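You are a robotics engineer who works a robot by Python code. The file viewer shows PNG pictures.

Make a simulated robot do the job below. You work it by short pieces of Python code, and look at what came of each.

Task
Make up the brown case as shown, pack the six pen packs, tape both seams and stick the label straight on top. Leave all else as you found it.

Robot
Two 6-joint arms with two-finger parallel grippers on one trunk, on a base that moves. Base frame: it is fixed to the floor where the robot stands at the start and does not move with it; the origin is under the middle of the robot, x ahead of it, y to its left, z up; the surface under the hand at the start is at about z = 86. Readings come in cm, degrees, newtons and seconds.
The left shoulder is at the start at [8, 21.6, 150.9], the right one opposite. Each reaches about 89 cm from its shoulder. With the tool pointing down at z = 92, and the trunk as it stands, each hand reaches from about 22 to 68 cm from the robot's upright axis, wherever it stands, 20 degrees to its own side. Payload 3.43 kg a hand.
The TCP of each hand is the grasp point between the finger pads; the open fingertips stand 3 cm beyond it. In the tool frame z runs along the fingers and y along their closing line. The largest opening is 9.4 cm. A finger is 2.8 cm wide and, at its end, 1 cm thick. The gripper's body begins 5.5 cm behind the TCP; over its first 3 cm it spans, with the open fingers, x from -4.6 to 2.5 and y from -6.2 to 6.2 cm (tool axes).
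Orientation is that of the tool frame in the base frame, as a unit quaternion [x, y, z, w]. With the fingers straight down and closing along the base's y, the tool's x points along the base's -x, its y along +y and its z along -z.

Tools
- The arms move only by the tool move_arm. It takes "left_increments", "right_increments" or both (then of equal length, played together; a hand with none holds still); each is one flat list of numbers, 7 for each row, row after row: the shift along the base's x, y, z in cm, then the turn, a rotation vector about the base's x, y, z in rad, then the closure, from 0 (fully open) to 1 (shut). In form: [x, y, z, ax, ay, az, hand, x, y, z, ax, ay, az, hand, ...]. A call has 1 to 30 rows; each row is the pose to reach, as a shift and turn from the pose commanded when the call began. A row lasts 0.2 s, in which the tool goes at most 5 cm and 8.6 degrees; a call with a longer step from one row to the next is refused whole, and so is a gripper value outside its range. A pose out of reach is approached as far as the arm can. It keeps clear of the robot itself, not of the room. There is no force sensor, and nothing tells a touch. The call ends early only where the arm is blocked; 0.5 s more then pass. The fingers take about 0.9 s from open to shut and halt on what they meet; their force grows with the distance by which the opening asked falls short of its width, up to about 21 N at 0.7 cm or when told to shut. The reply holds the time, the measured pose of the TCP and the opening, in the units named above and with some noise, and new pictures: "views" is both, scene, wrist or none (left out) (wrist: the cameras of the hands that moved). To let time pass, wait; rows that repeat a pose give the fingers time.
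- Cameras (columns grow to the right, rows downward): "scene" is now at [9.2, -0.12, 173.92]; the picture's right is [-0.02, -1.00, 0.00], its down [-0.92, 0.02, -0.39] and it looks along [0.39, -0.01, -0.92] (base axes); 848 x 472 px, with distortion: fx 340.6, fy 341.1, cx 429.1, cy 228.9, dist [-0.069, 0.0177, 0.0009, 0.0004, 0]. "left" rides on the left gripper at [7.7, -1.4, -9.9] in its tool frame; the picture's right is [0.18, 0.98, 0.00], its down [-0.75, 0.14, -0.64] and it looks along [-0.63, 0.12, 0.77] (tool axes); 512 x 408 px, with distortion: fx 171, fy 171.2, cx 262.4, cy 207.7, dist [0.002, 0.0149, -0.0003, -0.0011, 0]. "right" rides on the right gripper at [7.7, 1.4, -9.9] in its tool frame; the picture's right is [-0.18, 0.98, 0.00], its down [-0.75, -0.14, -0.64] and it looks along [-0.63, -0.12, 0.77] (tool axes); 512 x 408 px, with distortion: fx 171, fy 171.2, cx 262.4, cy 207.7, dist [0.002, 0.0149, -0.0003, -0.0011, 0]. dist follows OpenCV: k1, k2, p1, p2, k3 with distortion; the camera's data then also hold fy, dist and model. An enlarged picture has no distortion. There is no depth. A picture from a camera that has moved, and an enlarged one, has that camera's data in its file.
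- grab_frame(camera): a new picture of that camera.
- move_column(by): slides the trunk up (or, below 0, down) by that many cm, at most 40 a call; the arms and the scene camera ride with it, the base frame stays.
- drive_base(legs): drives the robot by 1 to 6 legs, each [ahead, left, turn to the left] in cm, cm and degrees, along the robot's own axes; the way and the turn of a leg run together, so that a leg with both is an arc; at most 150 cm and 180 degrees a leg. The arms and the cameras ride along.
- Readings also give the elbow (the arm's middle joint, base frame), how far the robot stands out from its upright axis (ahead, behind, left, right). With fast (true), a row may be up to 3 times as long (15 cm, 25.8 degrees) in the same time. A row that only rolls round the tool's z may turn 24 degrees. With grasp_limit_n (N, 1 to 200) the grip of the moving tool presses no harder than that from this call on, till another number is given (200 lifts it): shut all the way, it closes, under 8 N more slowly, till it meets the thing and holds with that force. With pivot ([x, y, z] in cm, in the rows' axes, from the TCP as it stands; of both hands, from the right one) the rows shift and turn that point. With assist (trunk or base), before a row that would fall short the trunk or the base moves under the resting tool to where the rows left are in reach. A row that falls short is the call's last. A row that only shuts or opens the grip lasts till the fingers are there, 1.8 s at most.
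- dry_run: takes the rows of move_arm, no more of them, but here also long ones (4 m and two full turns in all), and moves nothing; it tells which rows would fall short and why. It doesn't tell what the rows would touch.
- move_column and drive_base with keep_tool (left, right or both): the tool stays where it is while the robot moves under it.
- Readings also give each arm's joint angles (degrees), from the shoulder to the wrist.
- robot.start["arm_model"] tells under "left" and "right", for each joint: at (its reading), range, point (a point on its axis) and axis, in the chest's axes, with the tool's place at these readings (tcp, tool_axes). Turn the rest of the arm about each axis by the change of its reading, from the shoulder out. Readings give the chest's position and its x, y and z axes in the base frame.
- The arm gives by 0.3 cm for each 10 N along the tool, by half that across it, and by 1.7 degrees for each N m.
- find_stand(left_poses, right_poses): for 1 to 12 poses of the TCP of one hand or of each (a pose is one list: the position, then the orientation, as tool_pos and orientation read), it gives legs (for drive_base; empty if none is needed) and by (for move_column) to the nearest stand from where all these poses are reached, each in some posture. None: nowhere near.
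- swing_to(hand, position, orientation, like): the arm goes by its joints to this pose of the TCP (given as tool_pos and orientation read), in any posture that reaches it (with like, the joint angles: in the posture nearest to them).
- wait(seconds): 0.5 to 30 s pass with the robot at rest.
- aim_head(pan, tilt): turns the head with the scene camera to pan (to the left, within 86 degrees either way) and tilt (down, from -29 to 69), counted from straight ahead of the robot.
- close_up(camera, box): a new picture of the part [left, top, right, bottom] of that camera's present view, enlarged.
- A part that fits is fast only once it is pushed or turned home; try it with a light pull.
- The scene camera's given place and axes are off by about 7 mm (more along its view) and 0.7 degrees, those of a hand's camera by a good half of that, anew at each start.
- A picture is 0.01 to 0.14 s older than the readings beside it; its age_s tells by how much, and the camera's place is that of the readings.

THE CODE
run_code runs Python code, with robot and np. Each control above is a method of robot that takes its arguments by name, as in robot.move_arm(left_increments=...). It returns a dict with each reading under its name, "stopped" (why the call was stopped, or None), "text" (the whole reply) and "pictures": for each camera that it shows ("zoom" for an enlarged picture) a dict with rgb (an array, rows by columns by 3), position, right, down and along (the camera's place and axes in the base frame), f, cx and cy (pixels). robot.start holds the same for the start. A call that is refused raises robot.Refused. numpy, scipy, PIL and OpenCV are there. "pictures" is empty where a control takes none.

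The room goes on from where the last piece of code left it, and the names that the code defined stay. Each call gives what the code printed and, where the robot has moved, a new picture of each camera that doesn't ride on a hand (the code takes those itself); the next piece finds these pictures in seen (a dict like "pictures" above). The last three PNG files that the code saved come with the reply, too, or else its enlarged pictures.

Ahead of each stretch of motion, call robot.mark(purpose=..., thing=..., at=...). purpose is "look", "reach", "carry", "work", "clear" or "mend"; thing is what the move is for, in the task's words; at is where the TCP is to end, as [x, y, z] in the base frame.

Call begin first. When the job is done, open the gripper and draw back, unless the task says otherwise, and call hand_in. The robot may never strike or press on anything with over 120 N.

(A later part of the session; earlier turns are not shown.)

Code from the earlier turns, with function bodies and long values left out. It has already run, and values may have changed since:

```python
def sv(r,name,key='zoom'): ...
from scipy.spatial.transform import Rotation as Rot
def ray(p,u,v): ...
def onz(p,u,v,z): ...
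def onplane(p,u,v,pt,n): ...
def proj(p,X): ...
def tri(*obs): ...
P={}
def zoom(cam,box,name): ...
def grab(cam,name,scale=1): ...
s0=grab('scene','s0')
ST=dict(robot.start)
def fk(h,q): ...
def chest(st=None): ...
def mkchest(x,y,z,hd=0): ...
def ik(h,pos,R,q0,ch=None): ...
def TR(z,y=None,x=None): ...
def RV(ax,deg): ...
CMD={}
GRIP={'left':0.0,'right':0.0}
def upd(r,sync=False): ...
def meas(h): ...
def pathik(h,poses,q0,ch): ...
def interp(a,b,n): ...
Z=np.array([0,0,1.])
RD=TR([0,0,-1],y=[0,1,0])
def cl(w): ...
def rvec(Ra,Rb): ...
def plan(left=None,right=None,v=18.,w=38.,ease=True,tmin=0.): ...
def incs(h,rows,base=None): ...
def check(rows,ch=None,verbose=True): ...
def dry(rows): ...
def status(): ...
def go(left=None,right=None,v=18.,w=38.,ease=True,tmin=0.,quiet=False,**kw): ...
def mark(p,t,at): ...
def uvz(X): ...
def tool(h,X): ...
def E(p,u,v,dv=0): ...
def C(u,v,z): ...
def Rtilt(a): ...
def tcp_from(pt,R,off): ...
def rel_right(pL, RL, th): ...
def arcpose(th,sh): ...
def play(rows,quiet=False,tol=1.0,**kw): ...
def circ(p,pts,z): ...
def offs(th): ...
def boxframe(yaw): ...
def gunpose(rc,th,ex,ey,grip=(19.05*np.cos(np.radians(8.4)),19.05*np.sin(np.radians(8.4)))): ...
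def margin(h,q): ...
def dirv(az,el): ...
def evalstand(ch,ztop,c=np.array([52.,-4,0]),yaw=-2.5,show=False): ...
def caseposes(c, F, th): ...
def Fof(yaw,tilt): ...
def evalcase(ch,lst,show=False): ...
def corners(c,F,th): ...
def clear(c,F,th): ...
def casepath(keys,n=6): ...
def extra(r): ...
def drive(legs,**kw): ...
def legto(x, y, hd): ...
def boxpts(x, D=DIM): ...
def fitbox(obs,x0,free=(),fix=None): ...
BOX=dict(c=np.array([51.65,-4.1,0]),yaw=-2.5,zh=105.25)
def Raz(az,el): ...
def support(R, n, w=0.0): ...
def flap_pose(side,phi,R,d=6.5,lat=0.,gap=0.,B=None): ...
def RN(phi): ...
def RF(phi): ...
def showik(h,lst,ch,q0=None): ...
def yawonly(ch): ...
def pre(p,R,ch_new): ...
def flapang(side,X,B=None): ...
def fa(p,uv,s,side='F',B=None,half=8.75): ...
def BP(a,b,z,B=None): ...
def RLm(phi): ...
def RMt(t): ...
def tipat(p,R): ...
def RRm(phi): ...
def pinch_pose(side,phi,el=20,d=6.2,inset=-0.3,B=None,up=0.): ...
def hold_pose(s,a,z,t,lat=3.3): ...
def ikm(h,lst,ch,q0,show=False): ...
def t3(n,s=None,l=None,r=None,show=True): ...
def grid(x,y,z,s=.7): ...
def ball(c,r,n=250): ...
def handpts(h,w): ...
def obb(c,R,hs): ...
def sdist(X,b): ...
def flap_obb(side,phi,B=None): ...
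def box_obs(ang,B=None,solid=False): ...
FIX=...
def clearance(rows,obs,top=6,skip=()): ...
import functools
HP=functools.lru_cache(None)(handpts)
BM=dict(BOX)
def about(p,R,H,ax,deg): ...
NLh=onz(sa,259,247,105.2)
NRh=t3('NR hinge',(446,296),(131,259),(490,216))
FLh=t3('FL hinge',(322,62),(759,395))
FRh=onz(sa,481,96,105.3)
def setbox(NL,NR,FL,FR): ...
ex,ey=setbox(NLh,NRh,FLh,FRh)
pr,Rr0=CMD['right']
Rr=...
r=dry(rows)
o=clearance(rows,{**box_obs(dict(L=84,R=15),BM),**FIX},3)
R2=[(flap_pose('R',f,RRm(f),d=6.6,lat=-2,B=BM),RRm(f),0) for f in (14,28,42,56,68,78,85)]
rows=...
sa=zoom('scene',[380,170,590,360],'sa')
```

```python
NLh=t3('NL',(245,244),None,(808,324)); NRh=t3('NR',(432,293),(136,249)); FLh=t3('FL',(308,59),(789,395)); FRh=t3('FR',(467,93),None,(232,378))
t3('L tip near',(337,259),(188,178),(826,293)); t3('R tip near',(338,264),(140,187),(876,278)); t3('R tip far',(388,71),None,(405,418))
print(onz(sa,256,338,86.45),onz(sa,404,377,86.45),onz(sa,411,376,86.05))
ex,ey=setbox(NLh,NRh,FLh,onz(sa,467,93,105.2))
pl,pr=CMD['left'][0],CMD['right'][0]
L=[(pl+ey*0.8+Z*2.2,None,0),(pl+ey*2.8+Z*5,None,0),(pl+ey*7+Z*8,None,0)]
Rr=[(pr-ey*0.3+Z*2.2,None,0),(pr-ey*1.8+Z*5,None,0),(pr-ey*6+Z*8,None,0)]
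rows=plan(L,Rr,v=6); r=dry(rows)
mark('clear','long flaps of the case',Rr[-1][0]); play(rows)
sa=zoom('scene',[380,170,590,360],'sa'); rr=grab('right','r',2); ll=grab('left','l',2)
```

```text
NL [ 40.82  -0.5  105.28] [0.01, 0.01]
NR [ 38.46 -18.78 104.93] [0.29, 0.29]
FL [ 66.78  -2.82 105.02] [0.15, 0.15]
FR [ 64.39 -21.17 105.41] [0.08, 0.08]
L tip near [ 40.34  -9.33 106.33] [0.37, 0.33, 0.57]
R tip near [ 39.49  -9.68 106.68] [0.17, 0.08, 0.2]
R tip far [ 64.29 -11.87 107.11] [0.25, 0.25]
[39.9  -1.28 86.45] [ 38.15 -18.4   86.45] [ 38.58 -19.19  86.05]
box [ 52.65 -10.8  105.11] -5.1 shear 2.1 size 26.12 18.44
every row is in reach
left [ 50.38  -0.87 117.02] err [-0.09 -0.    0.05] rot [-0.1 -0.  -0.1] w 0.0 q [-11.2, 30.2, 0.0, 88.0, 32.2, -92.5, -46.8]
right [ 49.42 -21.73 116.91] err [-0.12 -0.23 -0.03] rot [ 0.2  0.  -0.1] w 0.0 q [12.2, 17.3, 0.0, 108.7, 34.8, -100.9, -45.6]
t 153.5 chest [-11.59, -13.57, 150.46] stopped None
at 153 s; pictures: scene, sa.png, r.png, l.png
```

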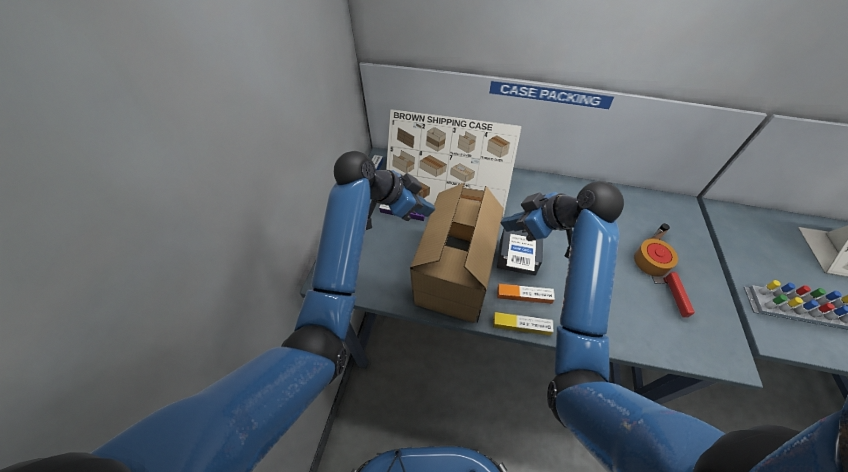

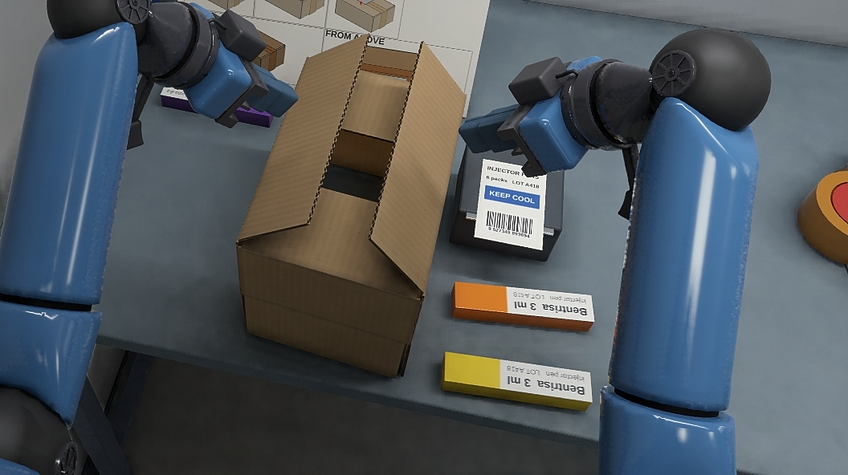

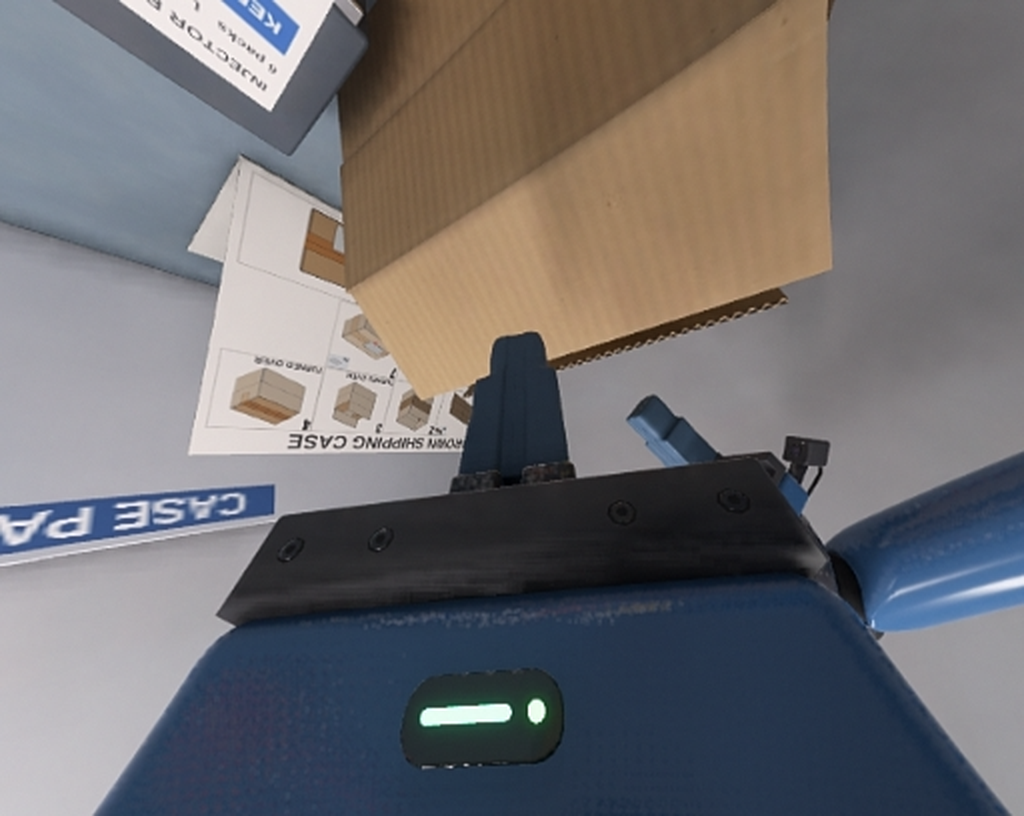

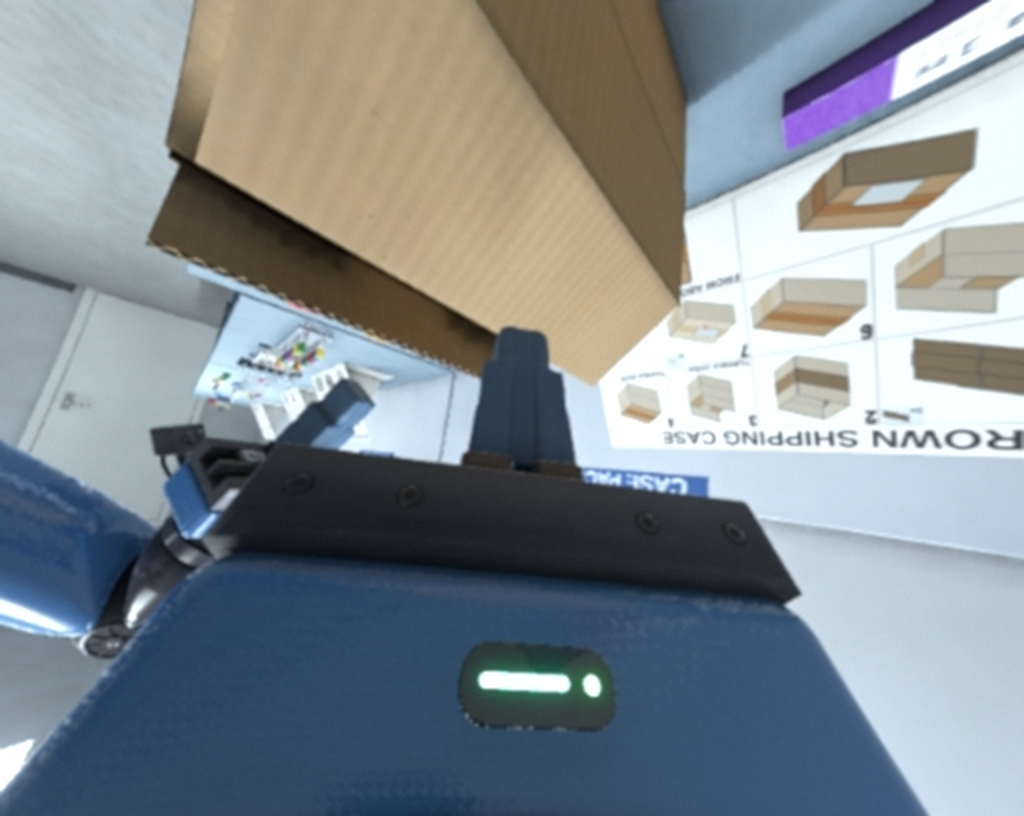

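```python
NLh=onz(sa,238,241,105.1); NRh=t3('NR',(422,295),(172,154),(832,3)); FLh=t3('FL',(305,58),(679,303)); FRh=t3('FR',(463,93),None,(348,288))
tL=t3('L tip near',(309,224),(196,161),(786,303)); tR=t3('R tip near',(370,238),(148,241),(832,269)); t3('L tip far',(368,34),(594,385)); t3('R tip far',(422,41),None,(422,401))
print('bottom',onz(sa,247,333,86.2),onz(sa,396,377,86.2),onz(sa,401,375,86.05),'wall bottom',onz(sa,241,294,95.1),onz(sa,409,344,95.1),NLh)
ex,ey=setbox(NLh,NRh,FLh,FRh); print(flapang('L',tL,BM),flapang('R',tR,BM))
def evalstand2(ch,ztop,show=False,pick=False):
    ex,ey=boxframe(BOX['yaw']); top=BOX['c']+Z*ztop; m=99
    Rs=[gunpose(top+ex*14.4-Z*5,92,ex,ey),gunpose(top+ex*13+Z*1.2,90,ex,ey),gunpose(top+Z*1.2,65,ex,ey),gunpose(top-ex*14.4-Z*5,43,ex,ey)]
    q=np.array([0,40,0,60,90,-80,90.])
    for p,R in Rs:
        q,e=ik('right',p,R,q,ch); m=min(m,margin('right',q)-20*e)
        if show: print('R',q.round(),round(e,2),fk('right',q)[2][3]@ch[1].T+ch[0])
    q=[0,0,0,100,50,-80,-30]
    for az,el,a,b,z in((-35,50,-11,0,9),(-35,50,-11,0,2.7),(-55,50,-6,7,2.7)):
        q,e=ik('left',top+ex*a+ey*b+Z*z,Raz(BOX['yaw']+az,el),q,ch); m=min(m,margin('left',q)-20*e)
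        if show: print('L',q.round(),round(e,2),fk('left',q)[2][3]@ch[1].T+ch[0])
    q,e=ik('right',[59,-74.8,88.9],RV(Z,7)@RD,[40,40,0,50,0,-90,-40],ch); mp=margin('right',q)-20*e
    if show: print('pick',q.round(),round(e,2))
    return round(float(m),1),round(float(mp),1)
res=[]
for hd in (-5,0,5,10,15):
  for bx in (-2,2,5):
    for by in (-16,-22,-28,-34):
      for bz in (144,150.5):
        a,b=evalstand2(mkchest(bx,by,bz,hd),105.4); res.append((min(a,b+10),a,b,hd,bx,by,bz))
res.sort(reverse=True); print(*res[:12],sep='\n')
```

```text
NR [ 38.34 -17.4  105.28] [0.5, 0.34, 0.47]
FL [ 66.67  -2.39 105.07] [0.19, 0.19]
FR [ 64.75 -20.64 104.78] [0.08, 0.08]
L tip near [ 40.52  -6.55 111.1 ] [0.16, 0.21, 0.25]
R tip near [ 39.23 -12.18 112.14] [0.15, 0.22, 0.18]
L tip far [ 65.91  -9.32 110.96] [0.09, 0.09]
R tip far [ 64.44 -15.13 112.52] [0.07, 0.07]
bottom [40.47 -0.08 86.2 ] [ 38.13 -17.5   86.2 ] [ 38.53 -18.04  86.05] wall bottom [40.68  0.31 95.1 ] [ 38.03 -17.9   95.1 ] [ 41.16   0.31 105.1 ]
box [ 52.73 -10.03 105.06] -6.5 shear 1.0 size 26.13 18.14
(49.9, 9.25) (38.1, 8.88)
(12.7, 12.7, 26.5, 15, 2, -28, 150.5)
(11.3, 11.3, 21.5, 10, 2, -28, 150.5)
(10.2, 10.2, 9.0, 15, -2, -22, 144)
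(10.1, 10.1, 19.7, 15, 5, -22, 150.5)
(9.7, 9.7, 13.2, 5, 2, -28, 150.5)
(9.3, 9.3, 23.0, 15, -2, -34, 150.5)
(9.0, 9.0, 36.1, 15, 2, -34, 150.5)
(8.1, 8.1, 34.3, 10, 5, -28, 150.5)
(8.1, 8.1, 31.9, 15, 2, -22, 144)
(7.3, 7.3, 35.3, 10, 2, -34, 150.5)
(7.2, 7.2, 14.8, 10, 5, -22, 150.5)
(7.0, 7.0, 31.8, 15, -2, -28, 144)
at 153 s; pictures: none, as the robot has not moved
```

```python
chT=mkchest(2,-28,ST['chest position'][2],13)
print(evalstand2(chT,105.4,True))
for h in CMD: CMD[h]=(meas(h)[0],CMD[h][1])
RG=RV(Z,7.2)@RD
gp=np.array([59.2,-74.75,90.3])
pr,Rr_=pre(gp+[-1,0,10],RG,chT)
RLh=Raz(BOX['yaw']-35,50)
pl,Rl=pre(BP(-5,3,120),RLh,chT)
print(pl,pr)
rows=plan([(CMD['left'][0]+[-4,3,2],None,2.0),(pl,Rl,8.5)],[(CMD['right'][0]+[-1,-8,0],Raz(48,56),1.5),(pr,Rr_,6.0)],v=20,w=36); check(rows); r=dry(rows)
OB={**box_obs(dict(L=50,R=40),BM),**FIX}
o=clearance(rows,OB,4)
def drivecheck(ch_new,obs,poses=None):
    c0,R0=yawonly(chest()); c1,R1_=ch_new; poses=poses or {h:(CMD[h][0],CMD[h][1],GRIP[h]) for h in CMD}; rw={h:[] for h in poses}; rv=rvec(R0,R1_)
    for f in np.linspace(0,1,12):
        dR=Rot.from_rotvec(rv*f).as_matrix()
        for h,(p,R,c) in poses.items(): rw[h].append((c0+(c1-c0)*f+dR@(p-c0),dR@R,c))
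    sv_=dict(CMD)
    for h in poses: CMD[h]=poses[h][:2]
    o=clearance(rw,obs,4); CMD.update(sv_); return o
o2=drivecheck(chT,OB,{h:rows[h][-1] for h in rows})
```

```text
R [ -2.  35.   0.  55.  90. -68.  92.] 0.0 [ 37.52 -40.89 122.86]
R [ -3.  31.   0.  73.  84. -68. 105.] 0.0 [ 35.65 -41.08 121.36]
R [-17.   2.   0. 114.  72. -58.  96.] 0.0 [ 18.81 -44.82 114.37]
R [-51. -22.   0. 118.  73. -20.  62.] 0.0 [ 10.28 -56.15 115.43]
L [ -2.  -6.   0. 133.  31. -98. -40.] 0.0 [  4.78  -5.23 114.05]
L [ -2. -11.   0. 125.  31. -87. -46.] 0.0 [  1.99  -5.76 114.17]
L [   9.    7.    0.  105.   41. -103.  -70.] 0.0 [ 12.7   -2.13 115.02]
pick [ 45.  33.   0.  40.  -0. -73. -39.] 0.0
(12.1, 24.9)
[ 34.89   7.11 120.  ] [ 43.76 -61.33 100.3 ]
left rows 14 err 0.0 maxstep 5.0 
  min [ -11.    9.    0.   89.   32. -107.  -47.] max [ -0.  30.   0. 127.  34. -93. -36.] end [  -0.    9.    0.  127.   33. -107.  -36.]
right rows 14 err 0.0 maxstep 6.8 
  min [  13.   15.    0.   72.    0. -108.  -45.] max [ 45.  27.   0. 113.  34. -99. -39.] end [ 45.  27.   0.  72.   0. -99. -39.]
every row is in reach
  clear ('left', 'finger', 'fL') (5.6, 0)
  clear ('right', 'finger', 'fR') (6.6, 0)
  clear ('left', 'finger', 'wL') (8.8, 0)
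  clear ('right', 'finger', 'wR') (8.8, 0)
  clear ('left', 'finger', 'fR') (4.9, 11)
  clear ('left', 'finger', 'fL') (5.7, 7)
  clear ('right', 'finger', 'table') (11.3, 11)
  clear ('left', 'body', 'fR') (11.4, 11)
at 153 s; pictures: scene
```

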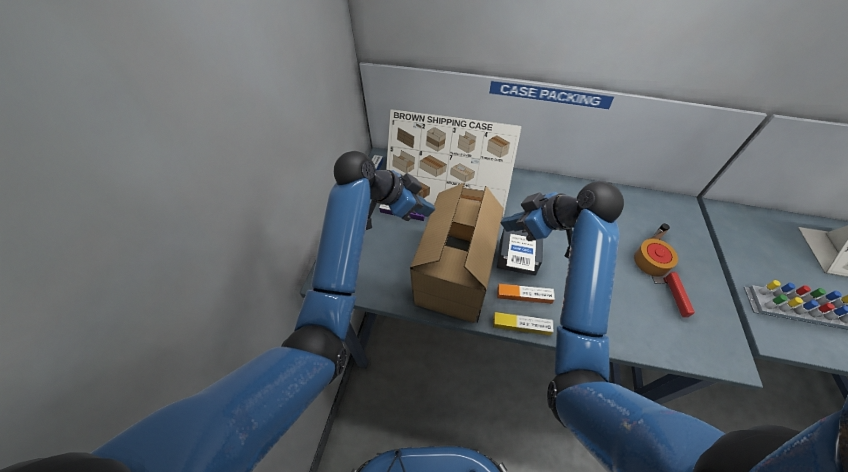

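```python
# gun points in the tool frame of the planned grasp
def gunpts_world():
    hd=RV(Z,7.2); o={}
    o['handle']=grid((-13.2,0),(-1.3,1.3),(-1.7,1.7),1.0)@hd.T+[61.6,-74.45,88.85]
    t=np.linspace(0,2*np.pi,40,endpoint=False)
    o['roll']=np.vstack([np.c_[67.05+5.35*np.cos(t),-70.8+5.35*np.sin(t),np.full(40,z)] for z in(86.1,89,92.1)])
    o['roller']=np.vstack([np.c_[78.1+1.2*np.cos(t),-75.25+1.2*np.sin(t),np.full(40,z)] for z in(86.1,89,92)])
    return o
GUN={k:(v-gp)@RG for k,v in gunpts_world().items()}
RC_T=RG.T@(np.array([78.1,-75.25,89.2])-gp); print('roller in tool',RC_T)
def gunpose(rc,th,ex,ey):
    hx=-ex*np.cos(np.radians(th))+Z*np.sin(np.radians(th)); R=TR(ey,x=hx); return rc-R@RC_T,R
def segd(X,a,b):
    t=np.clip((X-a)@(b-a)/((b-a)@(b-a)),0,1); return np.linalg.norm(X-(a+t[:,None]*(b-a)),axis=1)
def armdist(h,q,ch,X):
    pts=fk(h,q)[2]@ch[1].T+ch[0]; return float(min((segd(X,pts[1],pts[3])-7).min(),(segd(X,pts[3],pts[5])-5.5).min()))
def evalstand3(ch,ztop,show=False):
    ex,ey=boxframe(BOX['yaw']); top=BOX['c']+Z*ztop; m=99
    Rs=[gunpose(top+ex*14.6-Z*5,92,ex,ey),gunpose(top+ex*13+Z*1.2,90,ex,ey),gunpose(top+Z*1.2,65,ex,ey),gunpose(top-ex*14.6-Z*5,43,ex,ey)]
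    q=np.array([0,40,0,60,90,-80,90.])
    for p,R in Rs:
        q,e=ik('right',p,R,q,ch); m=min(m,margin('right',q)-20*e)
        if show: print('R',q.round(),round(e,2))
    ql=[0,0,0,100,50,-80,-30]
    for az,el,a,b,z in((-35,50,0,0,9),(-35,50,0,0,2.7),(-55,50,0,8,2.7)):
        ql,e=ik('left',top+ex*a+ey*b+Z*z,Raz(BOX['yaw']+az,el),ql,ch); m=min(m,margin('left',ql)-20*e)
        if show: print('L',ql.round(),round(e,2))
    X=np.vstack(list(GUN.values())+list(HP('right',2.5).values()))@R.T+p
    return round(float(m),1),round(armdist('left',ql,ch,X),1),round(float(((X-ch[0])@ch[1])[:,0].min()),1)
res=[]
for hd in (0,5,10,15,20):
  for bx in (-2,1,4):
    for by in (-12,-16,-20,-24):
        a=evalstand3(mkchest(bx,by,150.5,hd),105.4); res.append((min(a[0],3*a[1]),*a,hd,bx,by))
res.sort(reverse=True); print(*res[:12],sep='\n')
```

```text
roller in tool [-18.69  -2.86   1.1 ]
(22.3, 22.3, 7.8, 17.7, 10, -2, -12)
(21.5, 21.5, 7.4, 15.9, 5, 1, -12)
(20.9, 20.9, 7.9, 15.8, 15, -2, -12)
(20.2, 20.2, 7.8, 14.7, 10, 1, -12)
(20.1, 21.0, 6.7, 13.5, 0, 4, -12)
(19.7, 19.7, 7.9, 13.7, 20, -2, -12)
(19.6, 19.6, 7.3, 12.9, 5, 4, -12)
(19.4, 19.4, 6.9, 16.5, 0, 1, -12)
(19.0, 19.0, 8.0, 12.9, 15, 1, -12)
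(18.5, 18.5, 7.7, 11.8, 10, 4, -12)
(18.1, 18.1, 8.0, 10.9, 20, 1, -12)
(17.7, 17.7, 8.0, 10.0, 15, 4, -12)
at 153 s; pictures: none, as the robot has not moved
```

```python
chT=mkchest(-2,-12.5,ST['chest position'][2],10); chG=mkchest(1,-27,ST['chest position'][2],10)
q,e=ik('right',gp,RG,[40,40,0,50,0,-90,-40],chG); print(q,e)
pr,Rr_=pre(gp+[-1,0,10],RG,chG)
pl,Rl=pre(BP(-4,3,119.5),RLh,chT)
print(pl,pr)
rows=plan([(CMD['left'][0]+[-3,0,2],None,2.0),(pl,Rl,8.5)],[(CMD['right'][0]+[-1,-8,0],Raz(48,56),1.5),(pr,Rr_,6.0)],v=20,w=36); check(rows); r=dry(rows)
o=clearance(rows,OB,2); o2=drivecheck(chG,OB,{h:rows[h][-1] for h in rows})
if 'every row' in r['text'] and min(v[0] for v in list(o.values())+list(o2.values()))>2:
    mark('reach','tape gun',gp); play(rows,quiet=True)
    drive([legto(1,-27,10)])
    rr=grab('right','r',2); sa=zoom('scene',[540,200,680,340],'sa')
```

```text
[ 40.91  38.16   0.    33.54  -0.   -71.71 -38.1 ] 7.963502762401199e-13
[ 39.27  -5.92 119.5 ] [ 47.21 -59.33 100.3 ]
left rows 13 err 0.0 maxstep 4.3 
  min [-22.  14.   0.  89.  19. -98. -46.] max [-11.  30.   0. 119.  32. -93. -21.] end [-22.  14.   0. 119.  19. -97. -21.]
right rows 13 err 0.0 maxstep 8.0 
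  min [  13.   16.    0.   66.    0. -108.  -45.] max [ 41.  30.   0. 113.  34. -96. -39.] end [ 41.  30.   0.  66.   0. -96. -39.]
every row is in reach
  clear ('left', 'finger', 'fL') (5.0, 7)
  clear ('left', 'finger', 'fR') (5.1, 10)
  clear ('left', 'finger', 'fR') (4.1, 2)
  clear ('left', 'finger', 'fL') (5.2, 3)
  clear ('left', 'cam', 'fR') (7.7, 10)
  clear ('left', 'cam', 'fL') (9.5, 8)
left [ 52.26 -21.41 119.48] err [-0.04 -0.12 -0.08] rot [ 0.2 -0.3 -0.3] w 8.46 q [-22.1, 13.9, 0.0, 119.3, 18.5, -96.6, -21.7]
right [ 58.24 -74.9  100.15] err [ 0.04  0.04 -0.13] rot [ 0.  -0.2  0.1] w 6.0 q [41.4, 30.2, 0.0, 66.2, 0.2, -96.2, -38.6]
t 159.1 chest [1.22, -27.11, 150.57] stopped None
[0.37, -27.17, 9.9]
at 159 s; pictures: scene, r.png, sa.png
```

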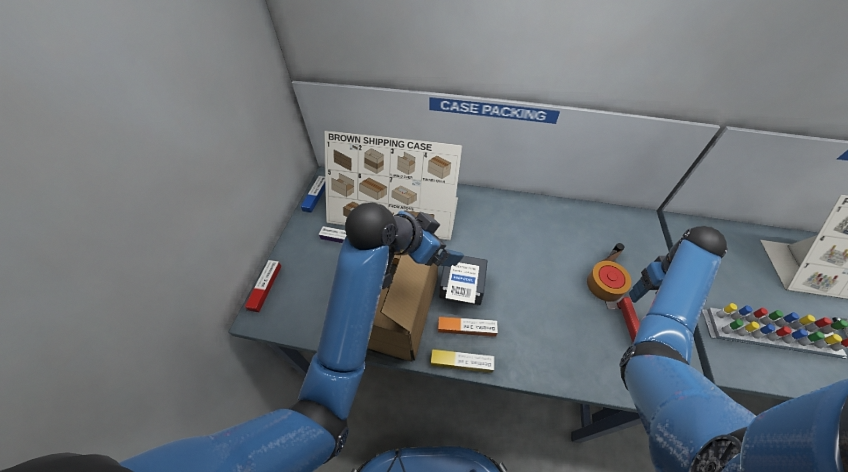

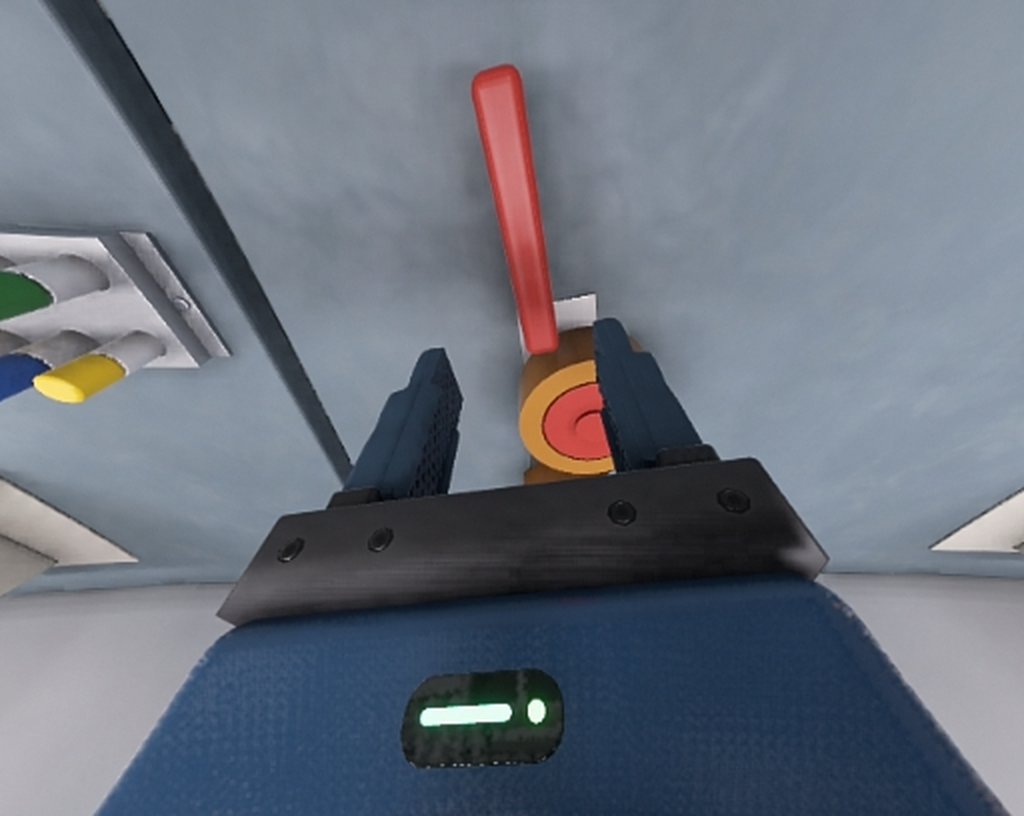

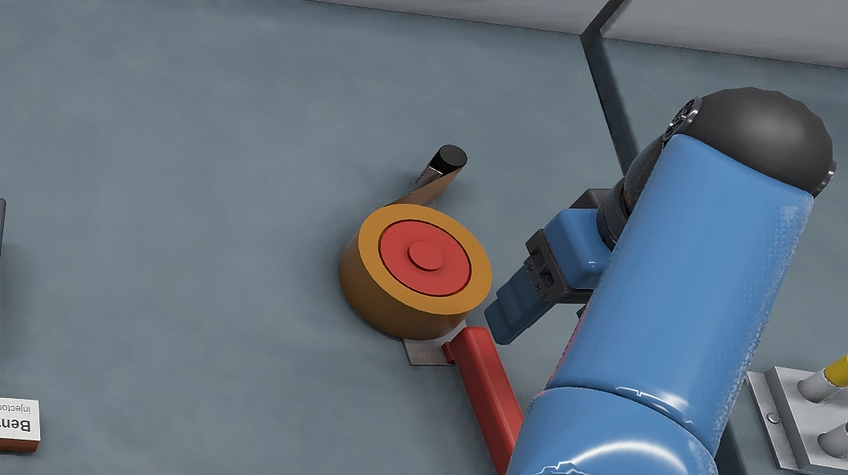

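```python
rz=zoom('right',[200,20,330,250],'rz')
for uv in[(472,88),(521,75),(527,350),(558,347),(497,67),(542,353)]: print(uv,onz(rr,uv[0]/2,uv[1]/2,90.0))
print('plate',onz(rr,596/2,294/2,86.5),onz(rr,553/2,300/2,86.5),onz(rr,519/2,318/2,86.5))
print('roll',circ(rr,[(520/2,415/2),(545/2,375/2),(585/2,361/2),(540/2,458/2),(590/2,475/2)],91.6))
print(tri((sa,427,254),(rr,593/2,428/2)),onz(sa,452,156,92.0),tri((sa,410,364),(rr,596/2,294/2)))
```

```text
(472, 88) [ 49.1  -76.57  90.  ]
(521, 75) [ 48.84 -74.5   90.  ]
(527, 350) [ 61.5  -74.98  90.  ]
(558, 347) [ 61.4  -72.95  90.  ]
(497, 67) [ 48.57 -75.46  90.  ]
(542, 353) [ 61.78 -74.    90.  ]
plate [ 59.41 -70.07  86.5 ] [ 59.65 -73.03  86.5 ] [ 60.83 -75.49  86.5 ]
roll (array([ 66.83, -70.28]), np.float64(5.506583067840939))
(array([ 66.75, -70.66,  92.17]), [0.04, 0.04]) [ 77.8  -75.08  92.  ] (array([ 59.26, -70.12,  86.64]), [0.1, 0.1])
at 159 s; pictures: rz.png
```

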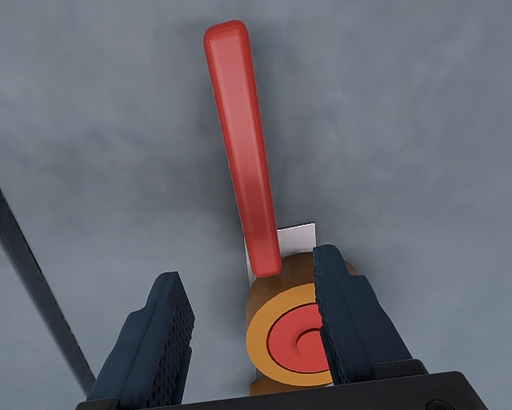

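```python
for h in CMD: CMD[h]=(meas(h)[0],CMD[h][1])
gp=np.array([59.3,-74.17,90.35]); GUN_HOME=(gp.copy(),RG.copy())
mark('reach','tape gun',gp)
go(right=[(gp+Z*4,RG,4.2),(gp,RG,4.2)],v=8)
CMD['right']=(meas('right')[0],RG)
go(right=[(gp,RG,0)],tmin=1.0)
GUN_GRASP=meas('right'); r1=grab('right','r1',2)
mark('carry','tape gun',gp+Z*3)
go(right=[(gp+Z*3.5,RG,0)],v=5)
rr=grab('right','r',2); sa=zoom('scene',[540,200,680,340],'sa')
```

```text
left [ 51.97 -21.16 119.42] err [-0.29  0.25 -0.06] rot [ 0.2 -0.4 -0.4] w 8.46 q [-22.1, 13.9, 0.0, 119.3, 18.5, -96.6, -21.7]
right [ 59.05 -73.92  90.54] err [-0.25  0.25  0.19] rot [-0.1 -0.2 -0.1] w 4.19 q [40.1, 36.1, 0.0, 38.0, 0.0, -73.7, -37.4]
t 161.4 chest [0.94, -26.91, 150.37] stopped None
left [ 51.93 -21.12 119.43] err [-0.33  0.29 -0.05] rot [ 0.2 -0.4 -0.4] w 8.46 q [-22.1, 13.9, 0.0, 119.3, 18.5, -96.6, -21.7]
right [ 59.38 -74.13  90.42] err [0.08 0.04 0.07] rot [-0.1 -0.4  0. ] w 2.65 q [40.2, 37.7, 0.0, 34.7, 0.1, -72.1, -37.7]
t 163.2 chest [0.89, -26.86, 150.37] stopped None
left [ 52.24 -21.09 119.37] err [-0.02  0.32 -0.11] rot [ 0.2 -0.3 -0.5] w 8.46 q [-22.1, 13.9, 0.0, 119.3, 18.5, -96.6, -21.7]
right [ 59.55 -74.26  93.75] err [ 0.25 -0.09 -0.1 ] rot [-0.3 -0.  -0.1] w 2.65 q [40.0, 34.0, 0.0, 48.0, -0.3, -81.9, -37.3]
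t 164.8 chest [1.02, -26.97, 150.36] stopped None
at 165 s; pictures: scene, r1.png, r.png, sa.png
```

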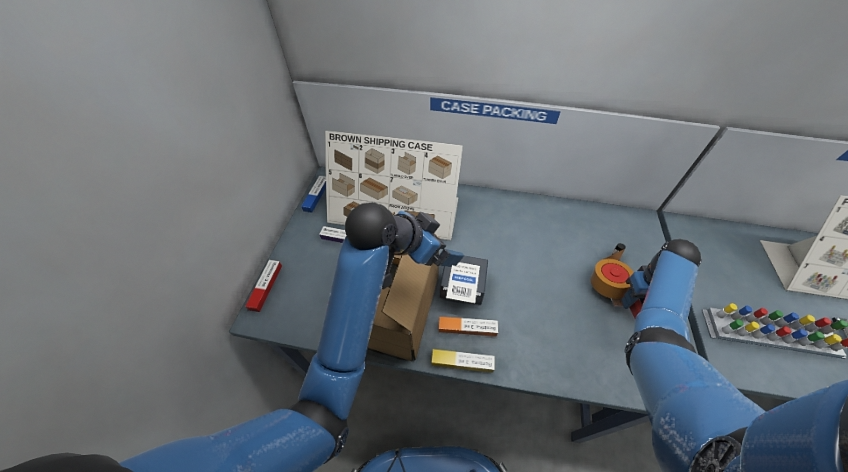

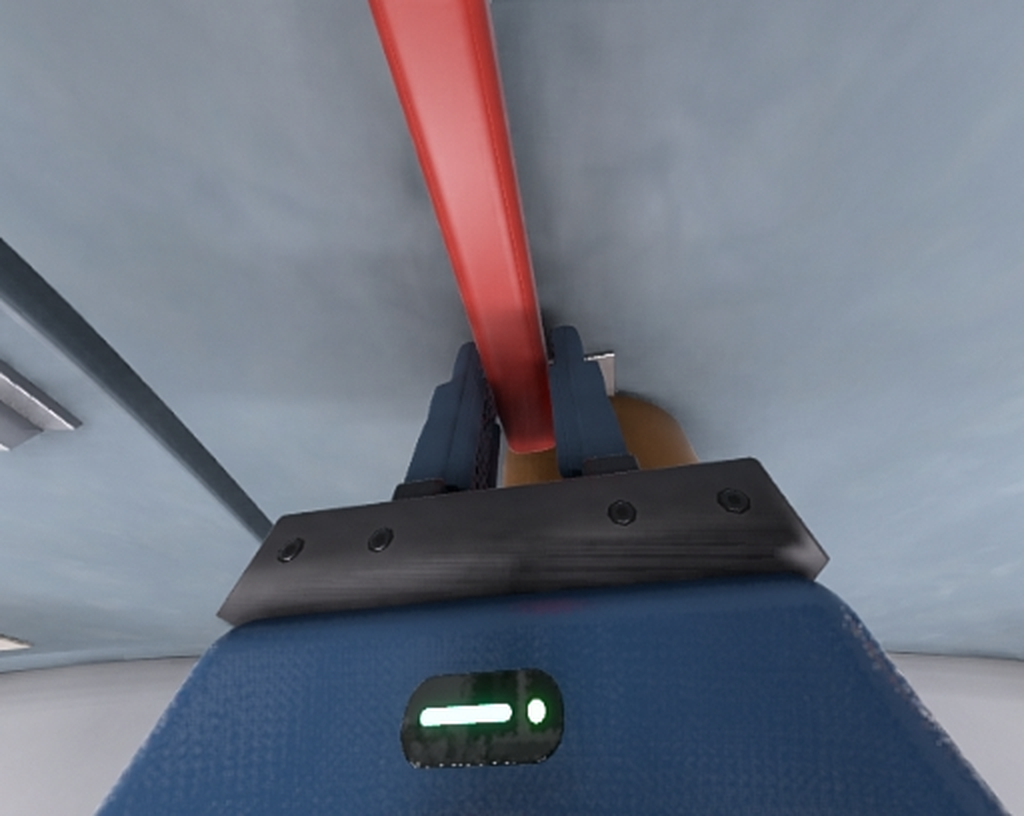

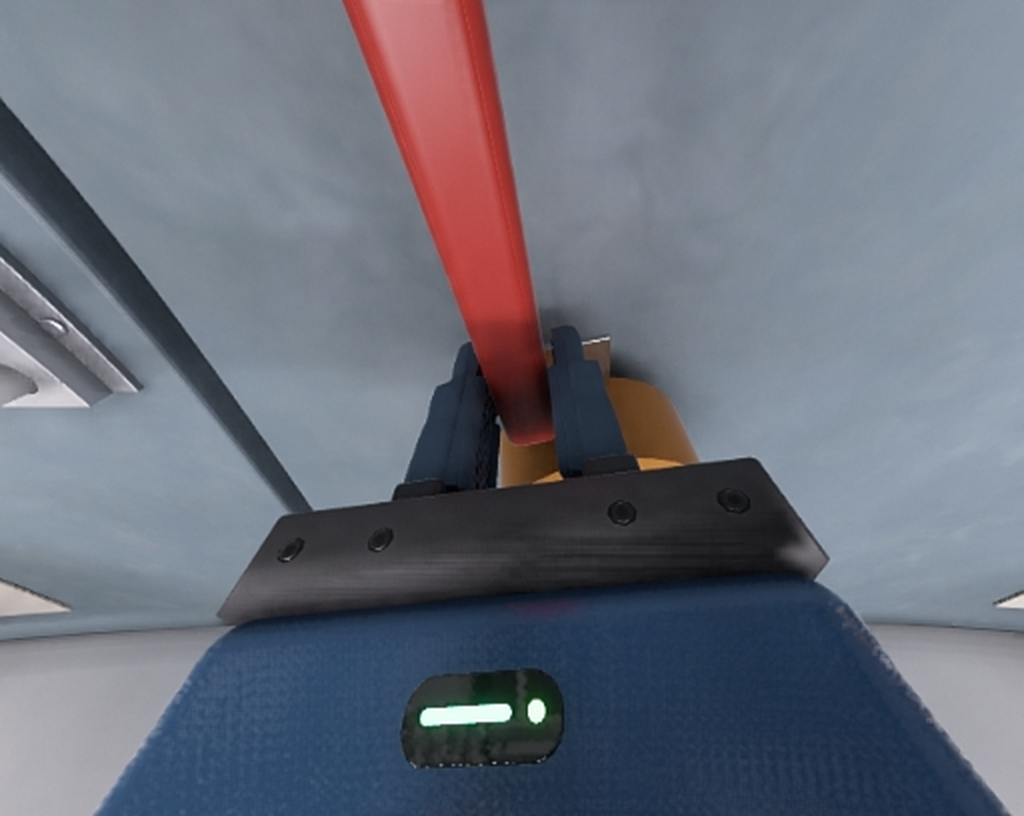

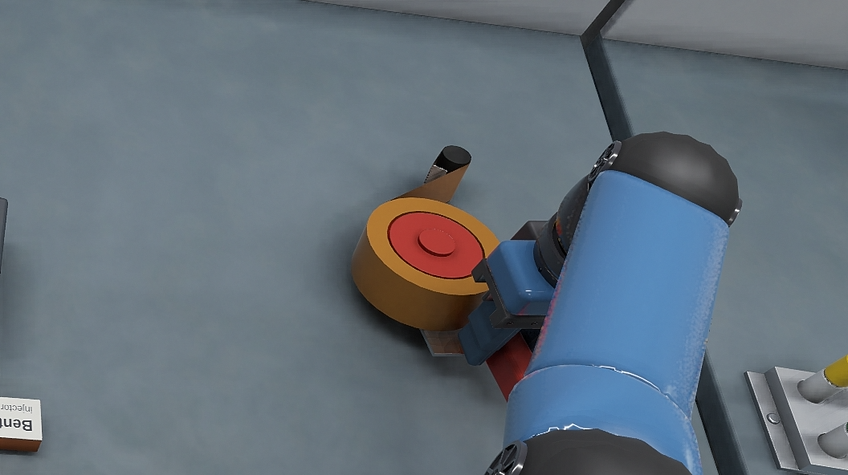

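```python
mark('mend','tape gun',gp+Z*0.7)
go(right=[(gp,RG,0)],v=5,quiet=True)
gp2=gp+[0.15,0.02,0.65]
go(right=[(gp,RG,3.6,0.5),(gp2,RG,3.6,0.4),(gp2,RG,0,0.6)],v=4)
r1=grab('right','r1',2); sb=zoom('scene',[540,200,680,340],'sb')
```

```text
left [ 52.   -21.07 119.38] err [-0.26  0.34 -0.1 ] rot [ 0.2 -0.4 -0.2] w 8.46 q [-22.1, 13.9, 0.0, 119.3, 18.5, -96.6, -21.7]
right [ 59.58 -74.3   91.03] err [ 0.13 -0.15  0.03] rot [-0.3 -0.4  0. ] w 2.18 q [40.1, 37.0, 0.0, 37.4, 0.1, -74.0, -37.5]
t 169.0 chest [0.97, -26.87, 150.4] stopped None
at 169 s; pictures: scene, r1.png, sb.png
```

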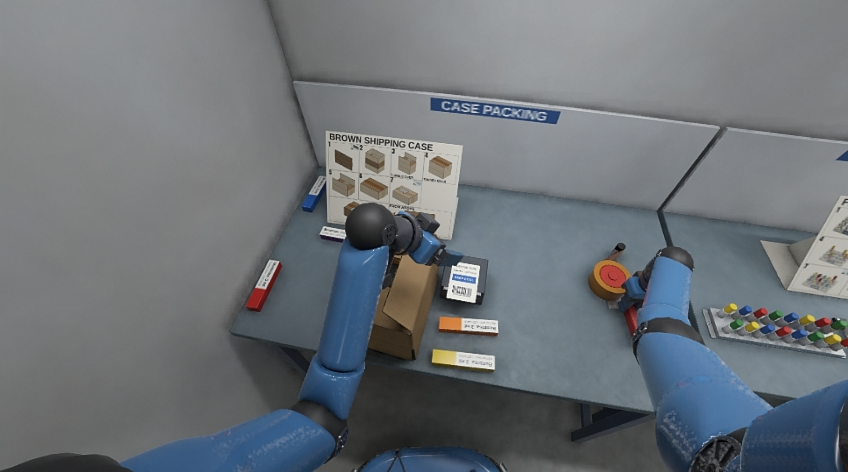

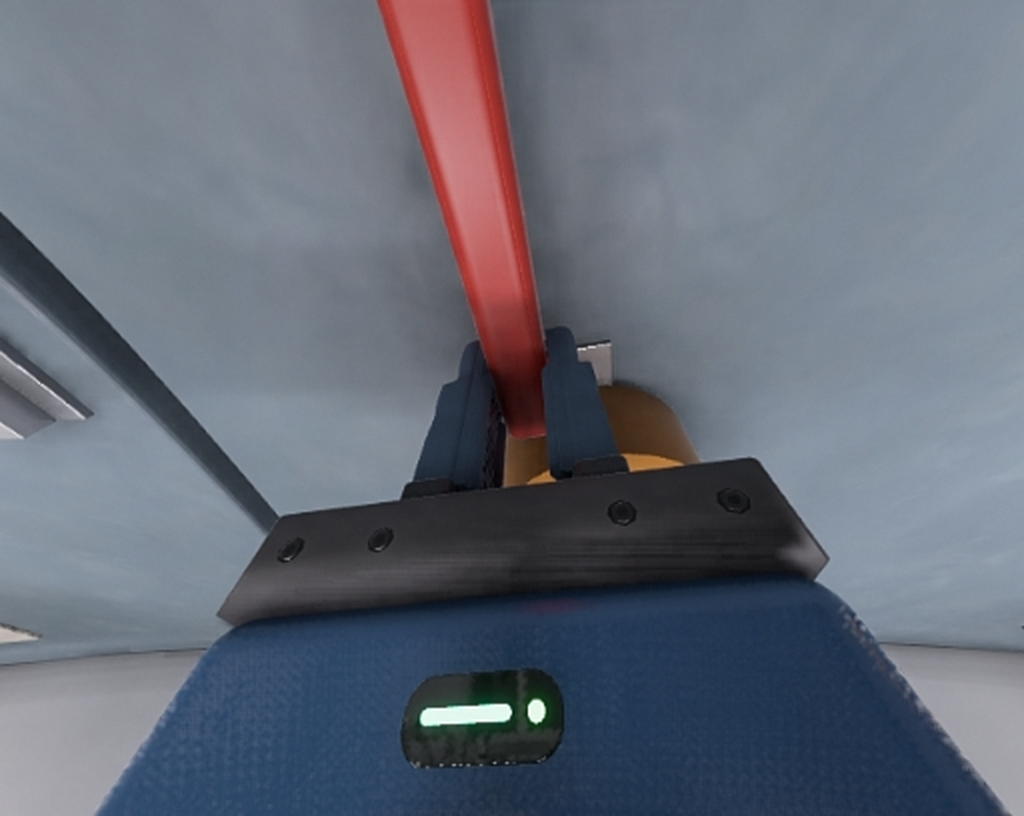

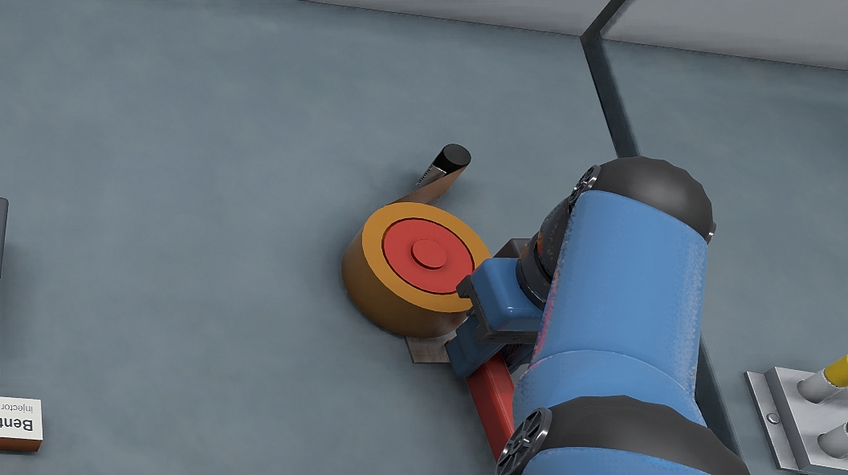

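```python
GUN_GRASP=meas('right'); GUN_HOME=(meas('right')[0].copy(),RG.copy())
print('roller',onz(sb,456,155,92.0),'hub',onz(sb,430,252,92.15))
mark('carry','tape gun',gp2+Z*3)
go(right=[(gp2+Z*3.5,RG,0)],v=5)
rr=grab('right','r',2); sa=zoom('scene',[540,200,680,340],'sa')
```

```text
roller [ 78.02 -75.38  92.  ] hub [ 67.06 -70.89  92.15]
left [ 52.18 -21.18 119.34] err [-0.08  0.23 -0.14] rot [ 0.3 -0.3 -0.3] w 8.46 q [-22.1, 13.9, 0.0, 119.3, 18.5, -96.6, -21.7]
right [ 59.63 -74.15  94.44] err [ 0.18  0.   -0.06] rot [-0.4  0.1  0. ] w 2.18 q [39.9, 33.9, 0.0, 49.5, -0.3, -83.2, -37.2]
t 170.5 chest [0.99, -26.9, 150.53] stopped None
at 171 s; pictures: scene, r.png, sa.png
```

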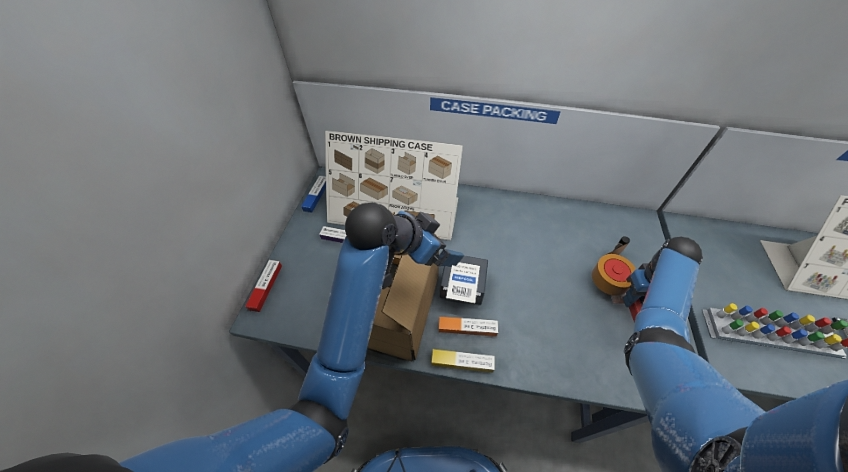

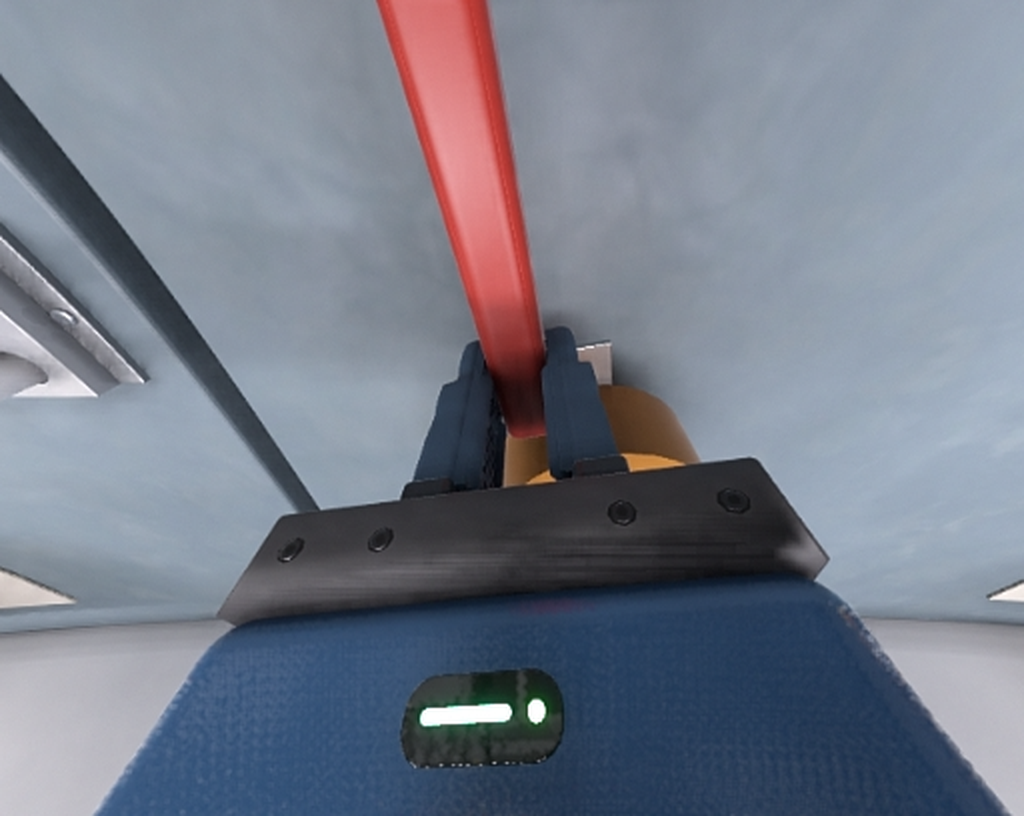

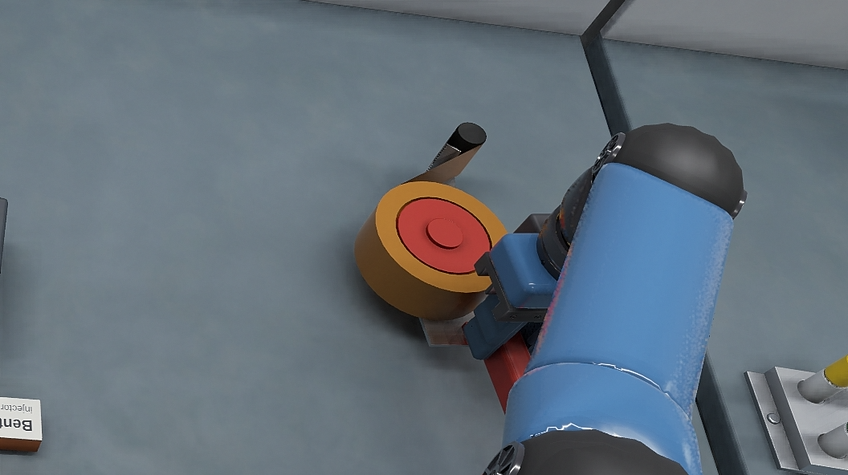

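```python
g0=np.array([59.58,-74.3,91.03]); dW=np.array([0,0.2,0])
GUN={k:(v+dW-g0)@RG for k,v in gunpts_world().items()}
RC_T=RG.T@(np.array([78.05,-75.0,89.2])-g0); print(RC_T)
HOLD={}
def handpts2(h,w):
    o=dict(handpts(h,w)); o.update(HOLD.get(h,{})); return o
_HP=functools.lru_cache(None)(handpts)
def HP(h,w):
    o=dict(_HP(h,w)); o.update(HOLD.get(h,{})); return o
HOLD['right']=GUN
for h in CMD: CMD[h]=(meas(h)[0],CMD[h][1])
ex,ey=boxframe(BOX['yaw'])
p1,R1g=gunpose(BP(13.3+1.2+3.0,0,101.5),92,ex,ey)
pr,Rr_=pre(p1,R1g,chT); print(p1,pr)
mid=Rot.from_rotvec(rvec(RG,Rr_)*0.25).as_matrix()@RG
rows=plan(right=[(CMD['right'][0]+[1,5,11],mid,0),(pr,Rr_,0)],v=16,w=30); check(rows); r=dry(rows)
o=clearance(rows,OB,4); o2=drivecheck(chT,OB,{'right':rows['right'][-1],'left':(*CMD['left'],GRIP['left'])})
X=np.vstack(list(HP('left',8.5).values()))@CMD['left'][1].T+CMD['left'][0]; Y=np.vstack(list(HP('right',2.).values()))@Rr_.T+pr
from scipy.spatial import cKDTree
print('hands',cKDTree(X).query(Y)[0].min())
```

```text
[-18.24  -3.01   1.83]
[ 73.53 -14.25 119.62] [ 76.51 -28.88 119.69]
right rows 24 err 1.74 maxstep 11.4 
  min [  12.   35.    0.   12.    0. -111.  -36.] max [ 40.  62.   0.  49.  91. -84.  72.] end [ 12.  58.   0.  12.  91. -85.  72.]
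right hand would fall short: row 11, 12, 13, 14, 15, 16, 17, 18, 19, 20, 21, 22, 23, 24, 25 (row 11: the arm is stretched; short by 2.6 cm and 6.0 degrees; the last pose is in reach with the trunk moved by -15.0 cm; with assist the robot looks for a place from which the rows are in reach)
  clear ('right', 'roll', 'poster') (0.5, 23)
  clear ('right', 'roll', 'table') (3.6, 0)
  clear ('right', 'roller', 'table') (3.6, 0)
  clear ('right', 'handle', 'table') (4.7, 0)
  clear ('right', 'roll', 'poster') (-0.0, 1)
  clear ('right', 'roller', 'wF') (2.9, 11)
  clear ('left', 'finger', 'fR') (3.9, 10)
  clear ('right', 'roller', 'wR') (4.7, 7)
hands 17.76384877612716
at 171 s; pictures: scene
```

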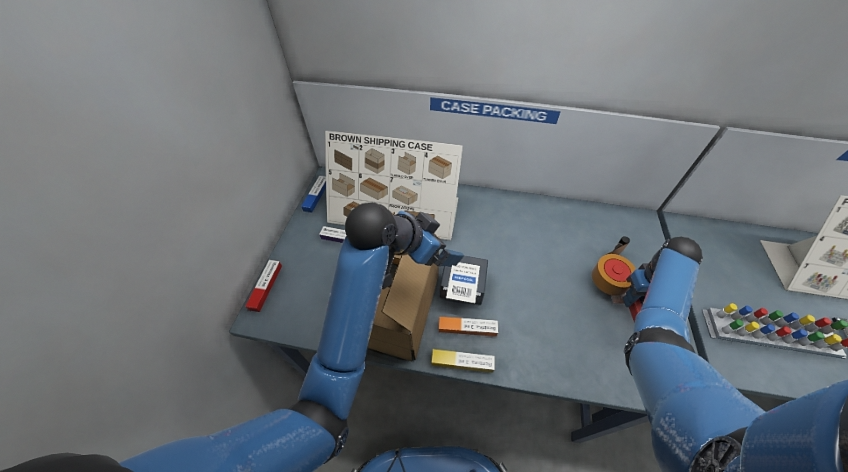

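```python
s1=P['s1']; sn=seen['scene']
for a,b,c in(((356,30),(364,178),(325,131)),((512,32),(480,181),(463,144)),((499,139),(476,264),(452,240))): print(tri((s0,*a),(s1,*b),(sn,*c)))
print(tri((s0,365,136),(s1,364,259)))
for hd,bx,by in((10,-2,-12.5),(10,0,-13),(10,1,-14),(13,0,-14)):
    ch=mkchest(bx,by,150.5,hd); print(hd,bx,by,evalstand3(ch,105.4))
    for a,z,th in((16,115,78),(16.3,108,88),(16.3,101,90),(14.5,101,90)):
        p,R=gunpose(BP(a,0,z),th,ex,ey); q,e=ik('right',p,R,[0,40,0,60,90,-80,90.],ch); print('   ',q.round(),round(e,2))
```

```text
(array([ 93.44,  17.76, 113.13]), [0.21, 0.18, 0.06])
(array([ 92.72, -24.17, 112.88]), [0.14, 0.1, 0.07])
(array([ 77.39, -23.84,  86.45]), [0.08, 0.1, 0.02])
(array([83.61, 19.94, 81.29]), [0.1, 0.1])
10 -2 -12.5 (21.6, 7.4, 18.0)
    [ 12.  38.   0.  76.  88. -86. 102.] 0.0
    [ 12.  42.   0.  54.  89. -85.  95.] 0.0
    [ 12.  48.   0.  31.  91. -86.  79.] 0.0
    [ 12.  41.   0.  44.  90. -85.  85.] 0.0
10 0 -13 (21.5, 7.0, 16.1)
    [ 11.  34.   0.  82.  88. -85. 104.] 0.0
    [ 11.  38.   0.  62.  89. -85.  98.] 0.0
    [ 12.  41.   0.  45.  90. -85.  85.] 0.0
    [ 11.  36.   0.  53.  90. -85.  89.] 0.0
10 1 -14 (21.0, 6.3, 15.3)
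    [ 10.  33.   0.  85.  87. -84. 106.] 0.0
    [ 10.  36.   0.  66.  89. -84. 100.] 0.0
    [ 11.  38.   0.  50.  90. -84.  88.] 0.0
    [ 10.  34.   0.  57.  90. -84.  91.] 0.0
13 0 -14 (20.9, 6.5, 15.2)
    [ 14.  33.   0.  85.  87. -85. 106.] 0.0
    [ 14.  36.   0.  66.  89. -85. 100.] 0.0
    [ 14.  38.   0.  50.  90. -85.  88.] 0.0
    [ 14.  34.   0.  57.  90. -85.  91.] 0.0
at 171 s; pictures: none, as the robot has not moved
```

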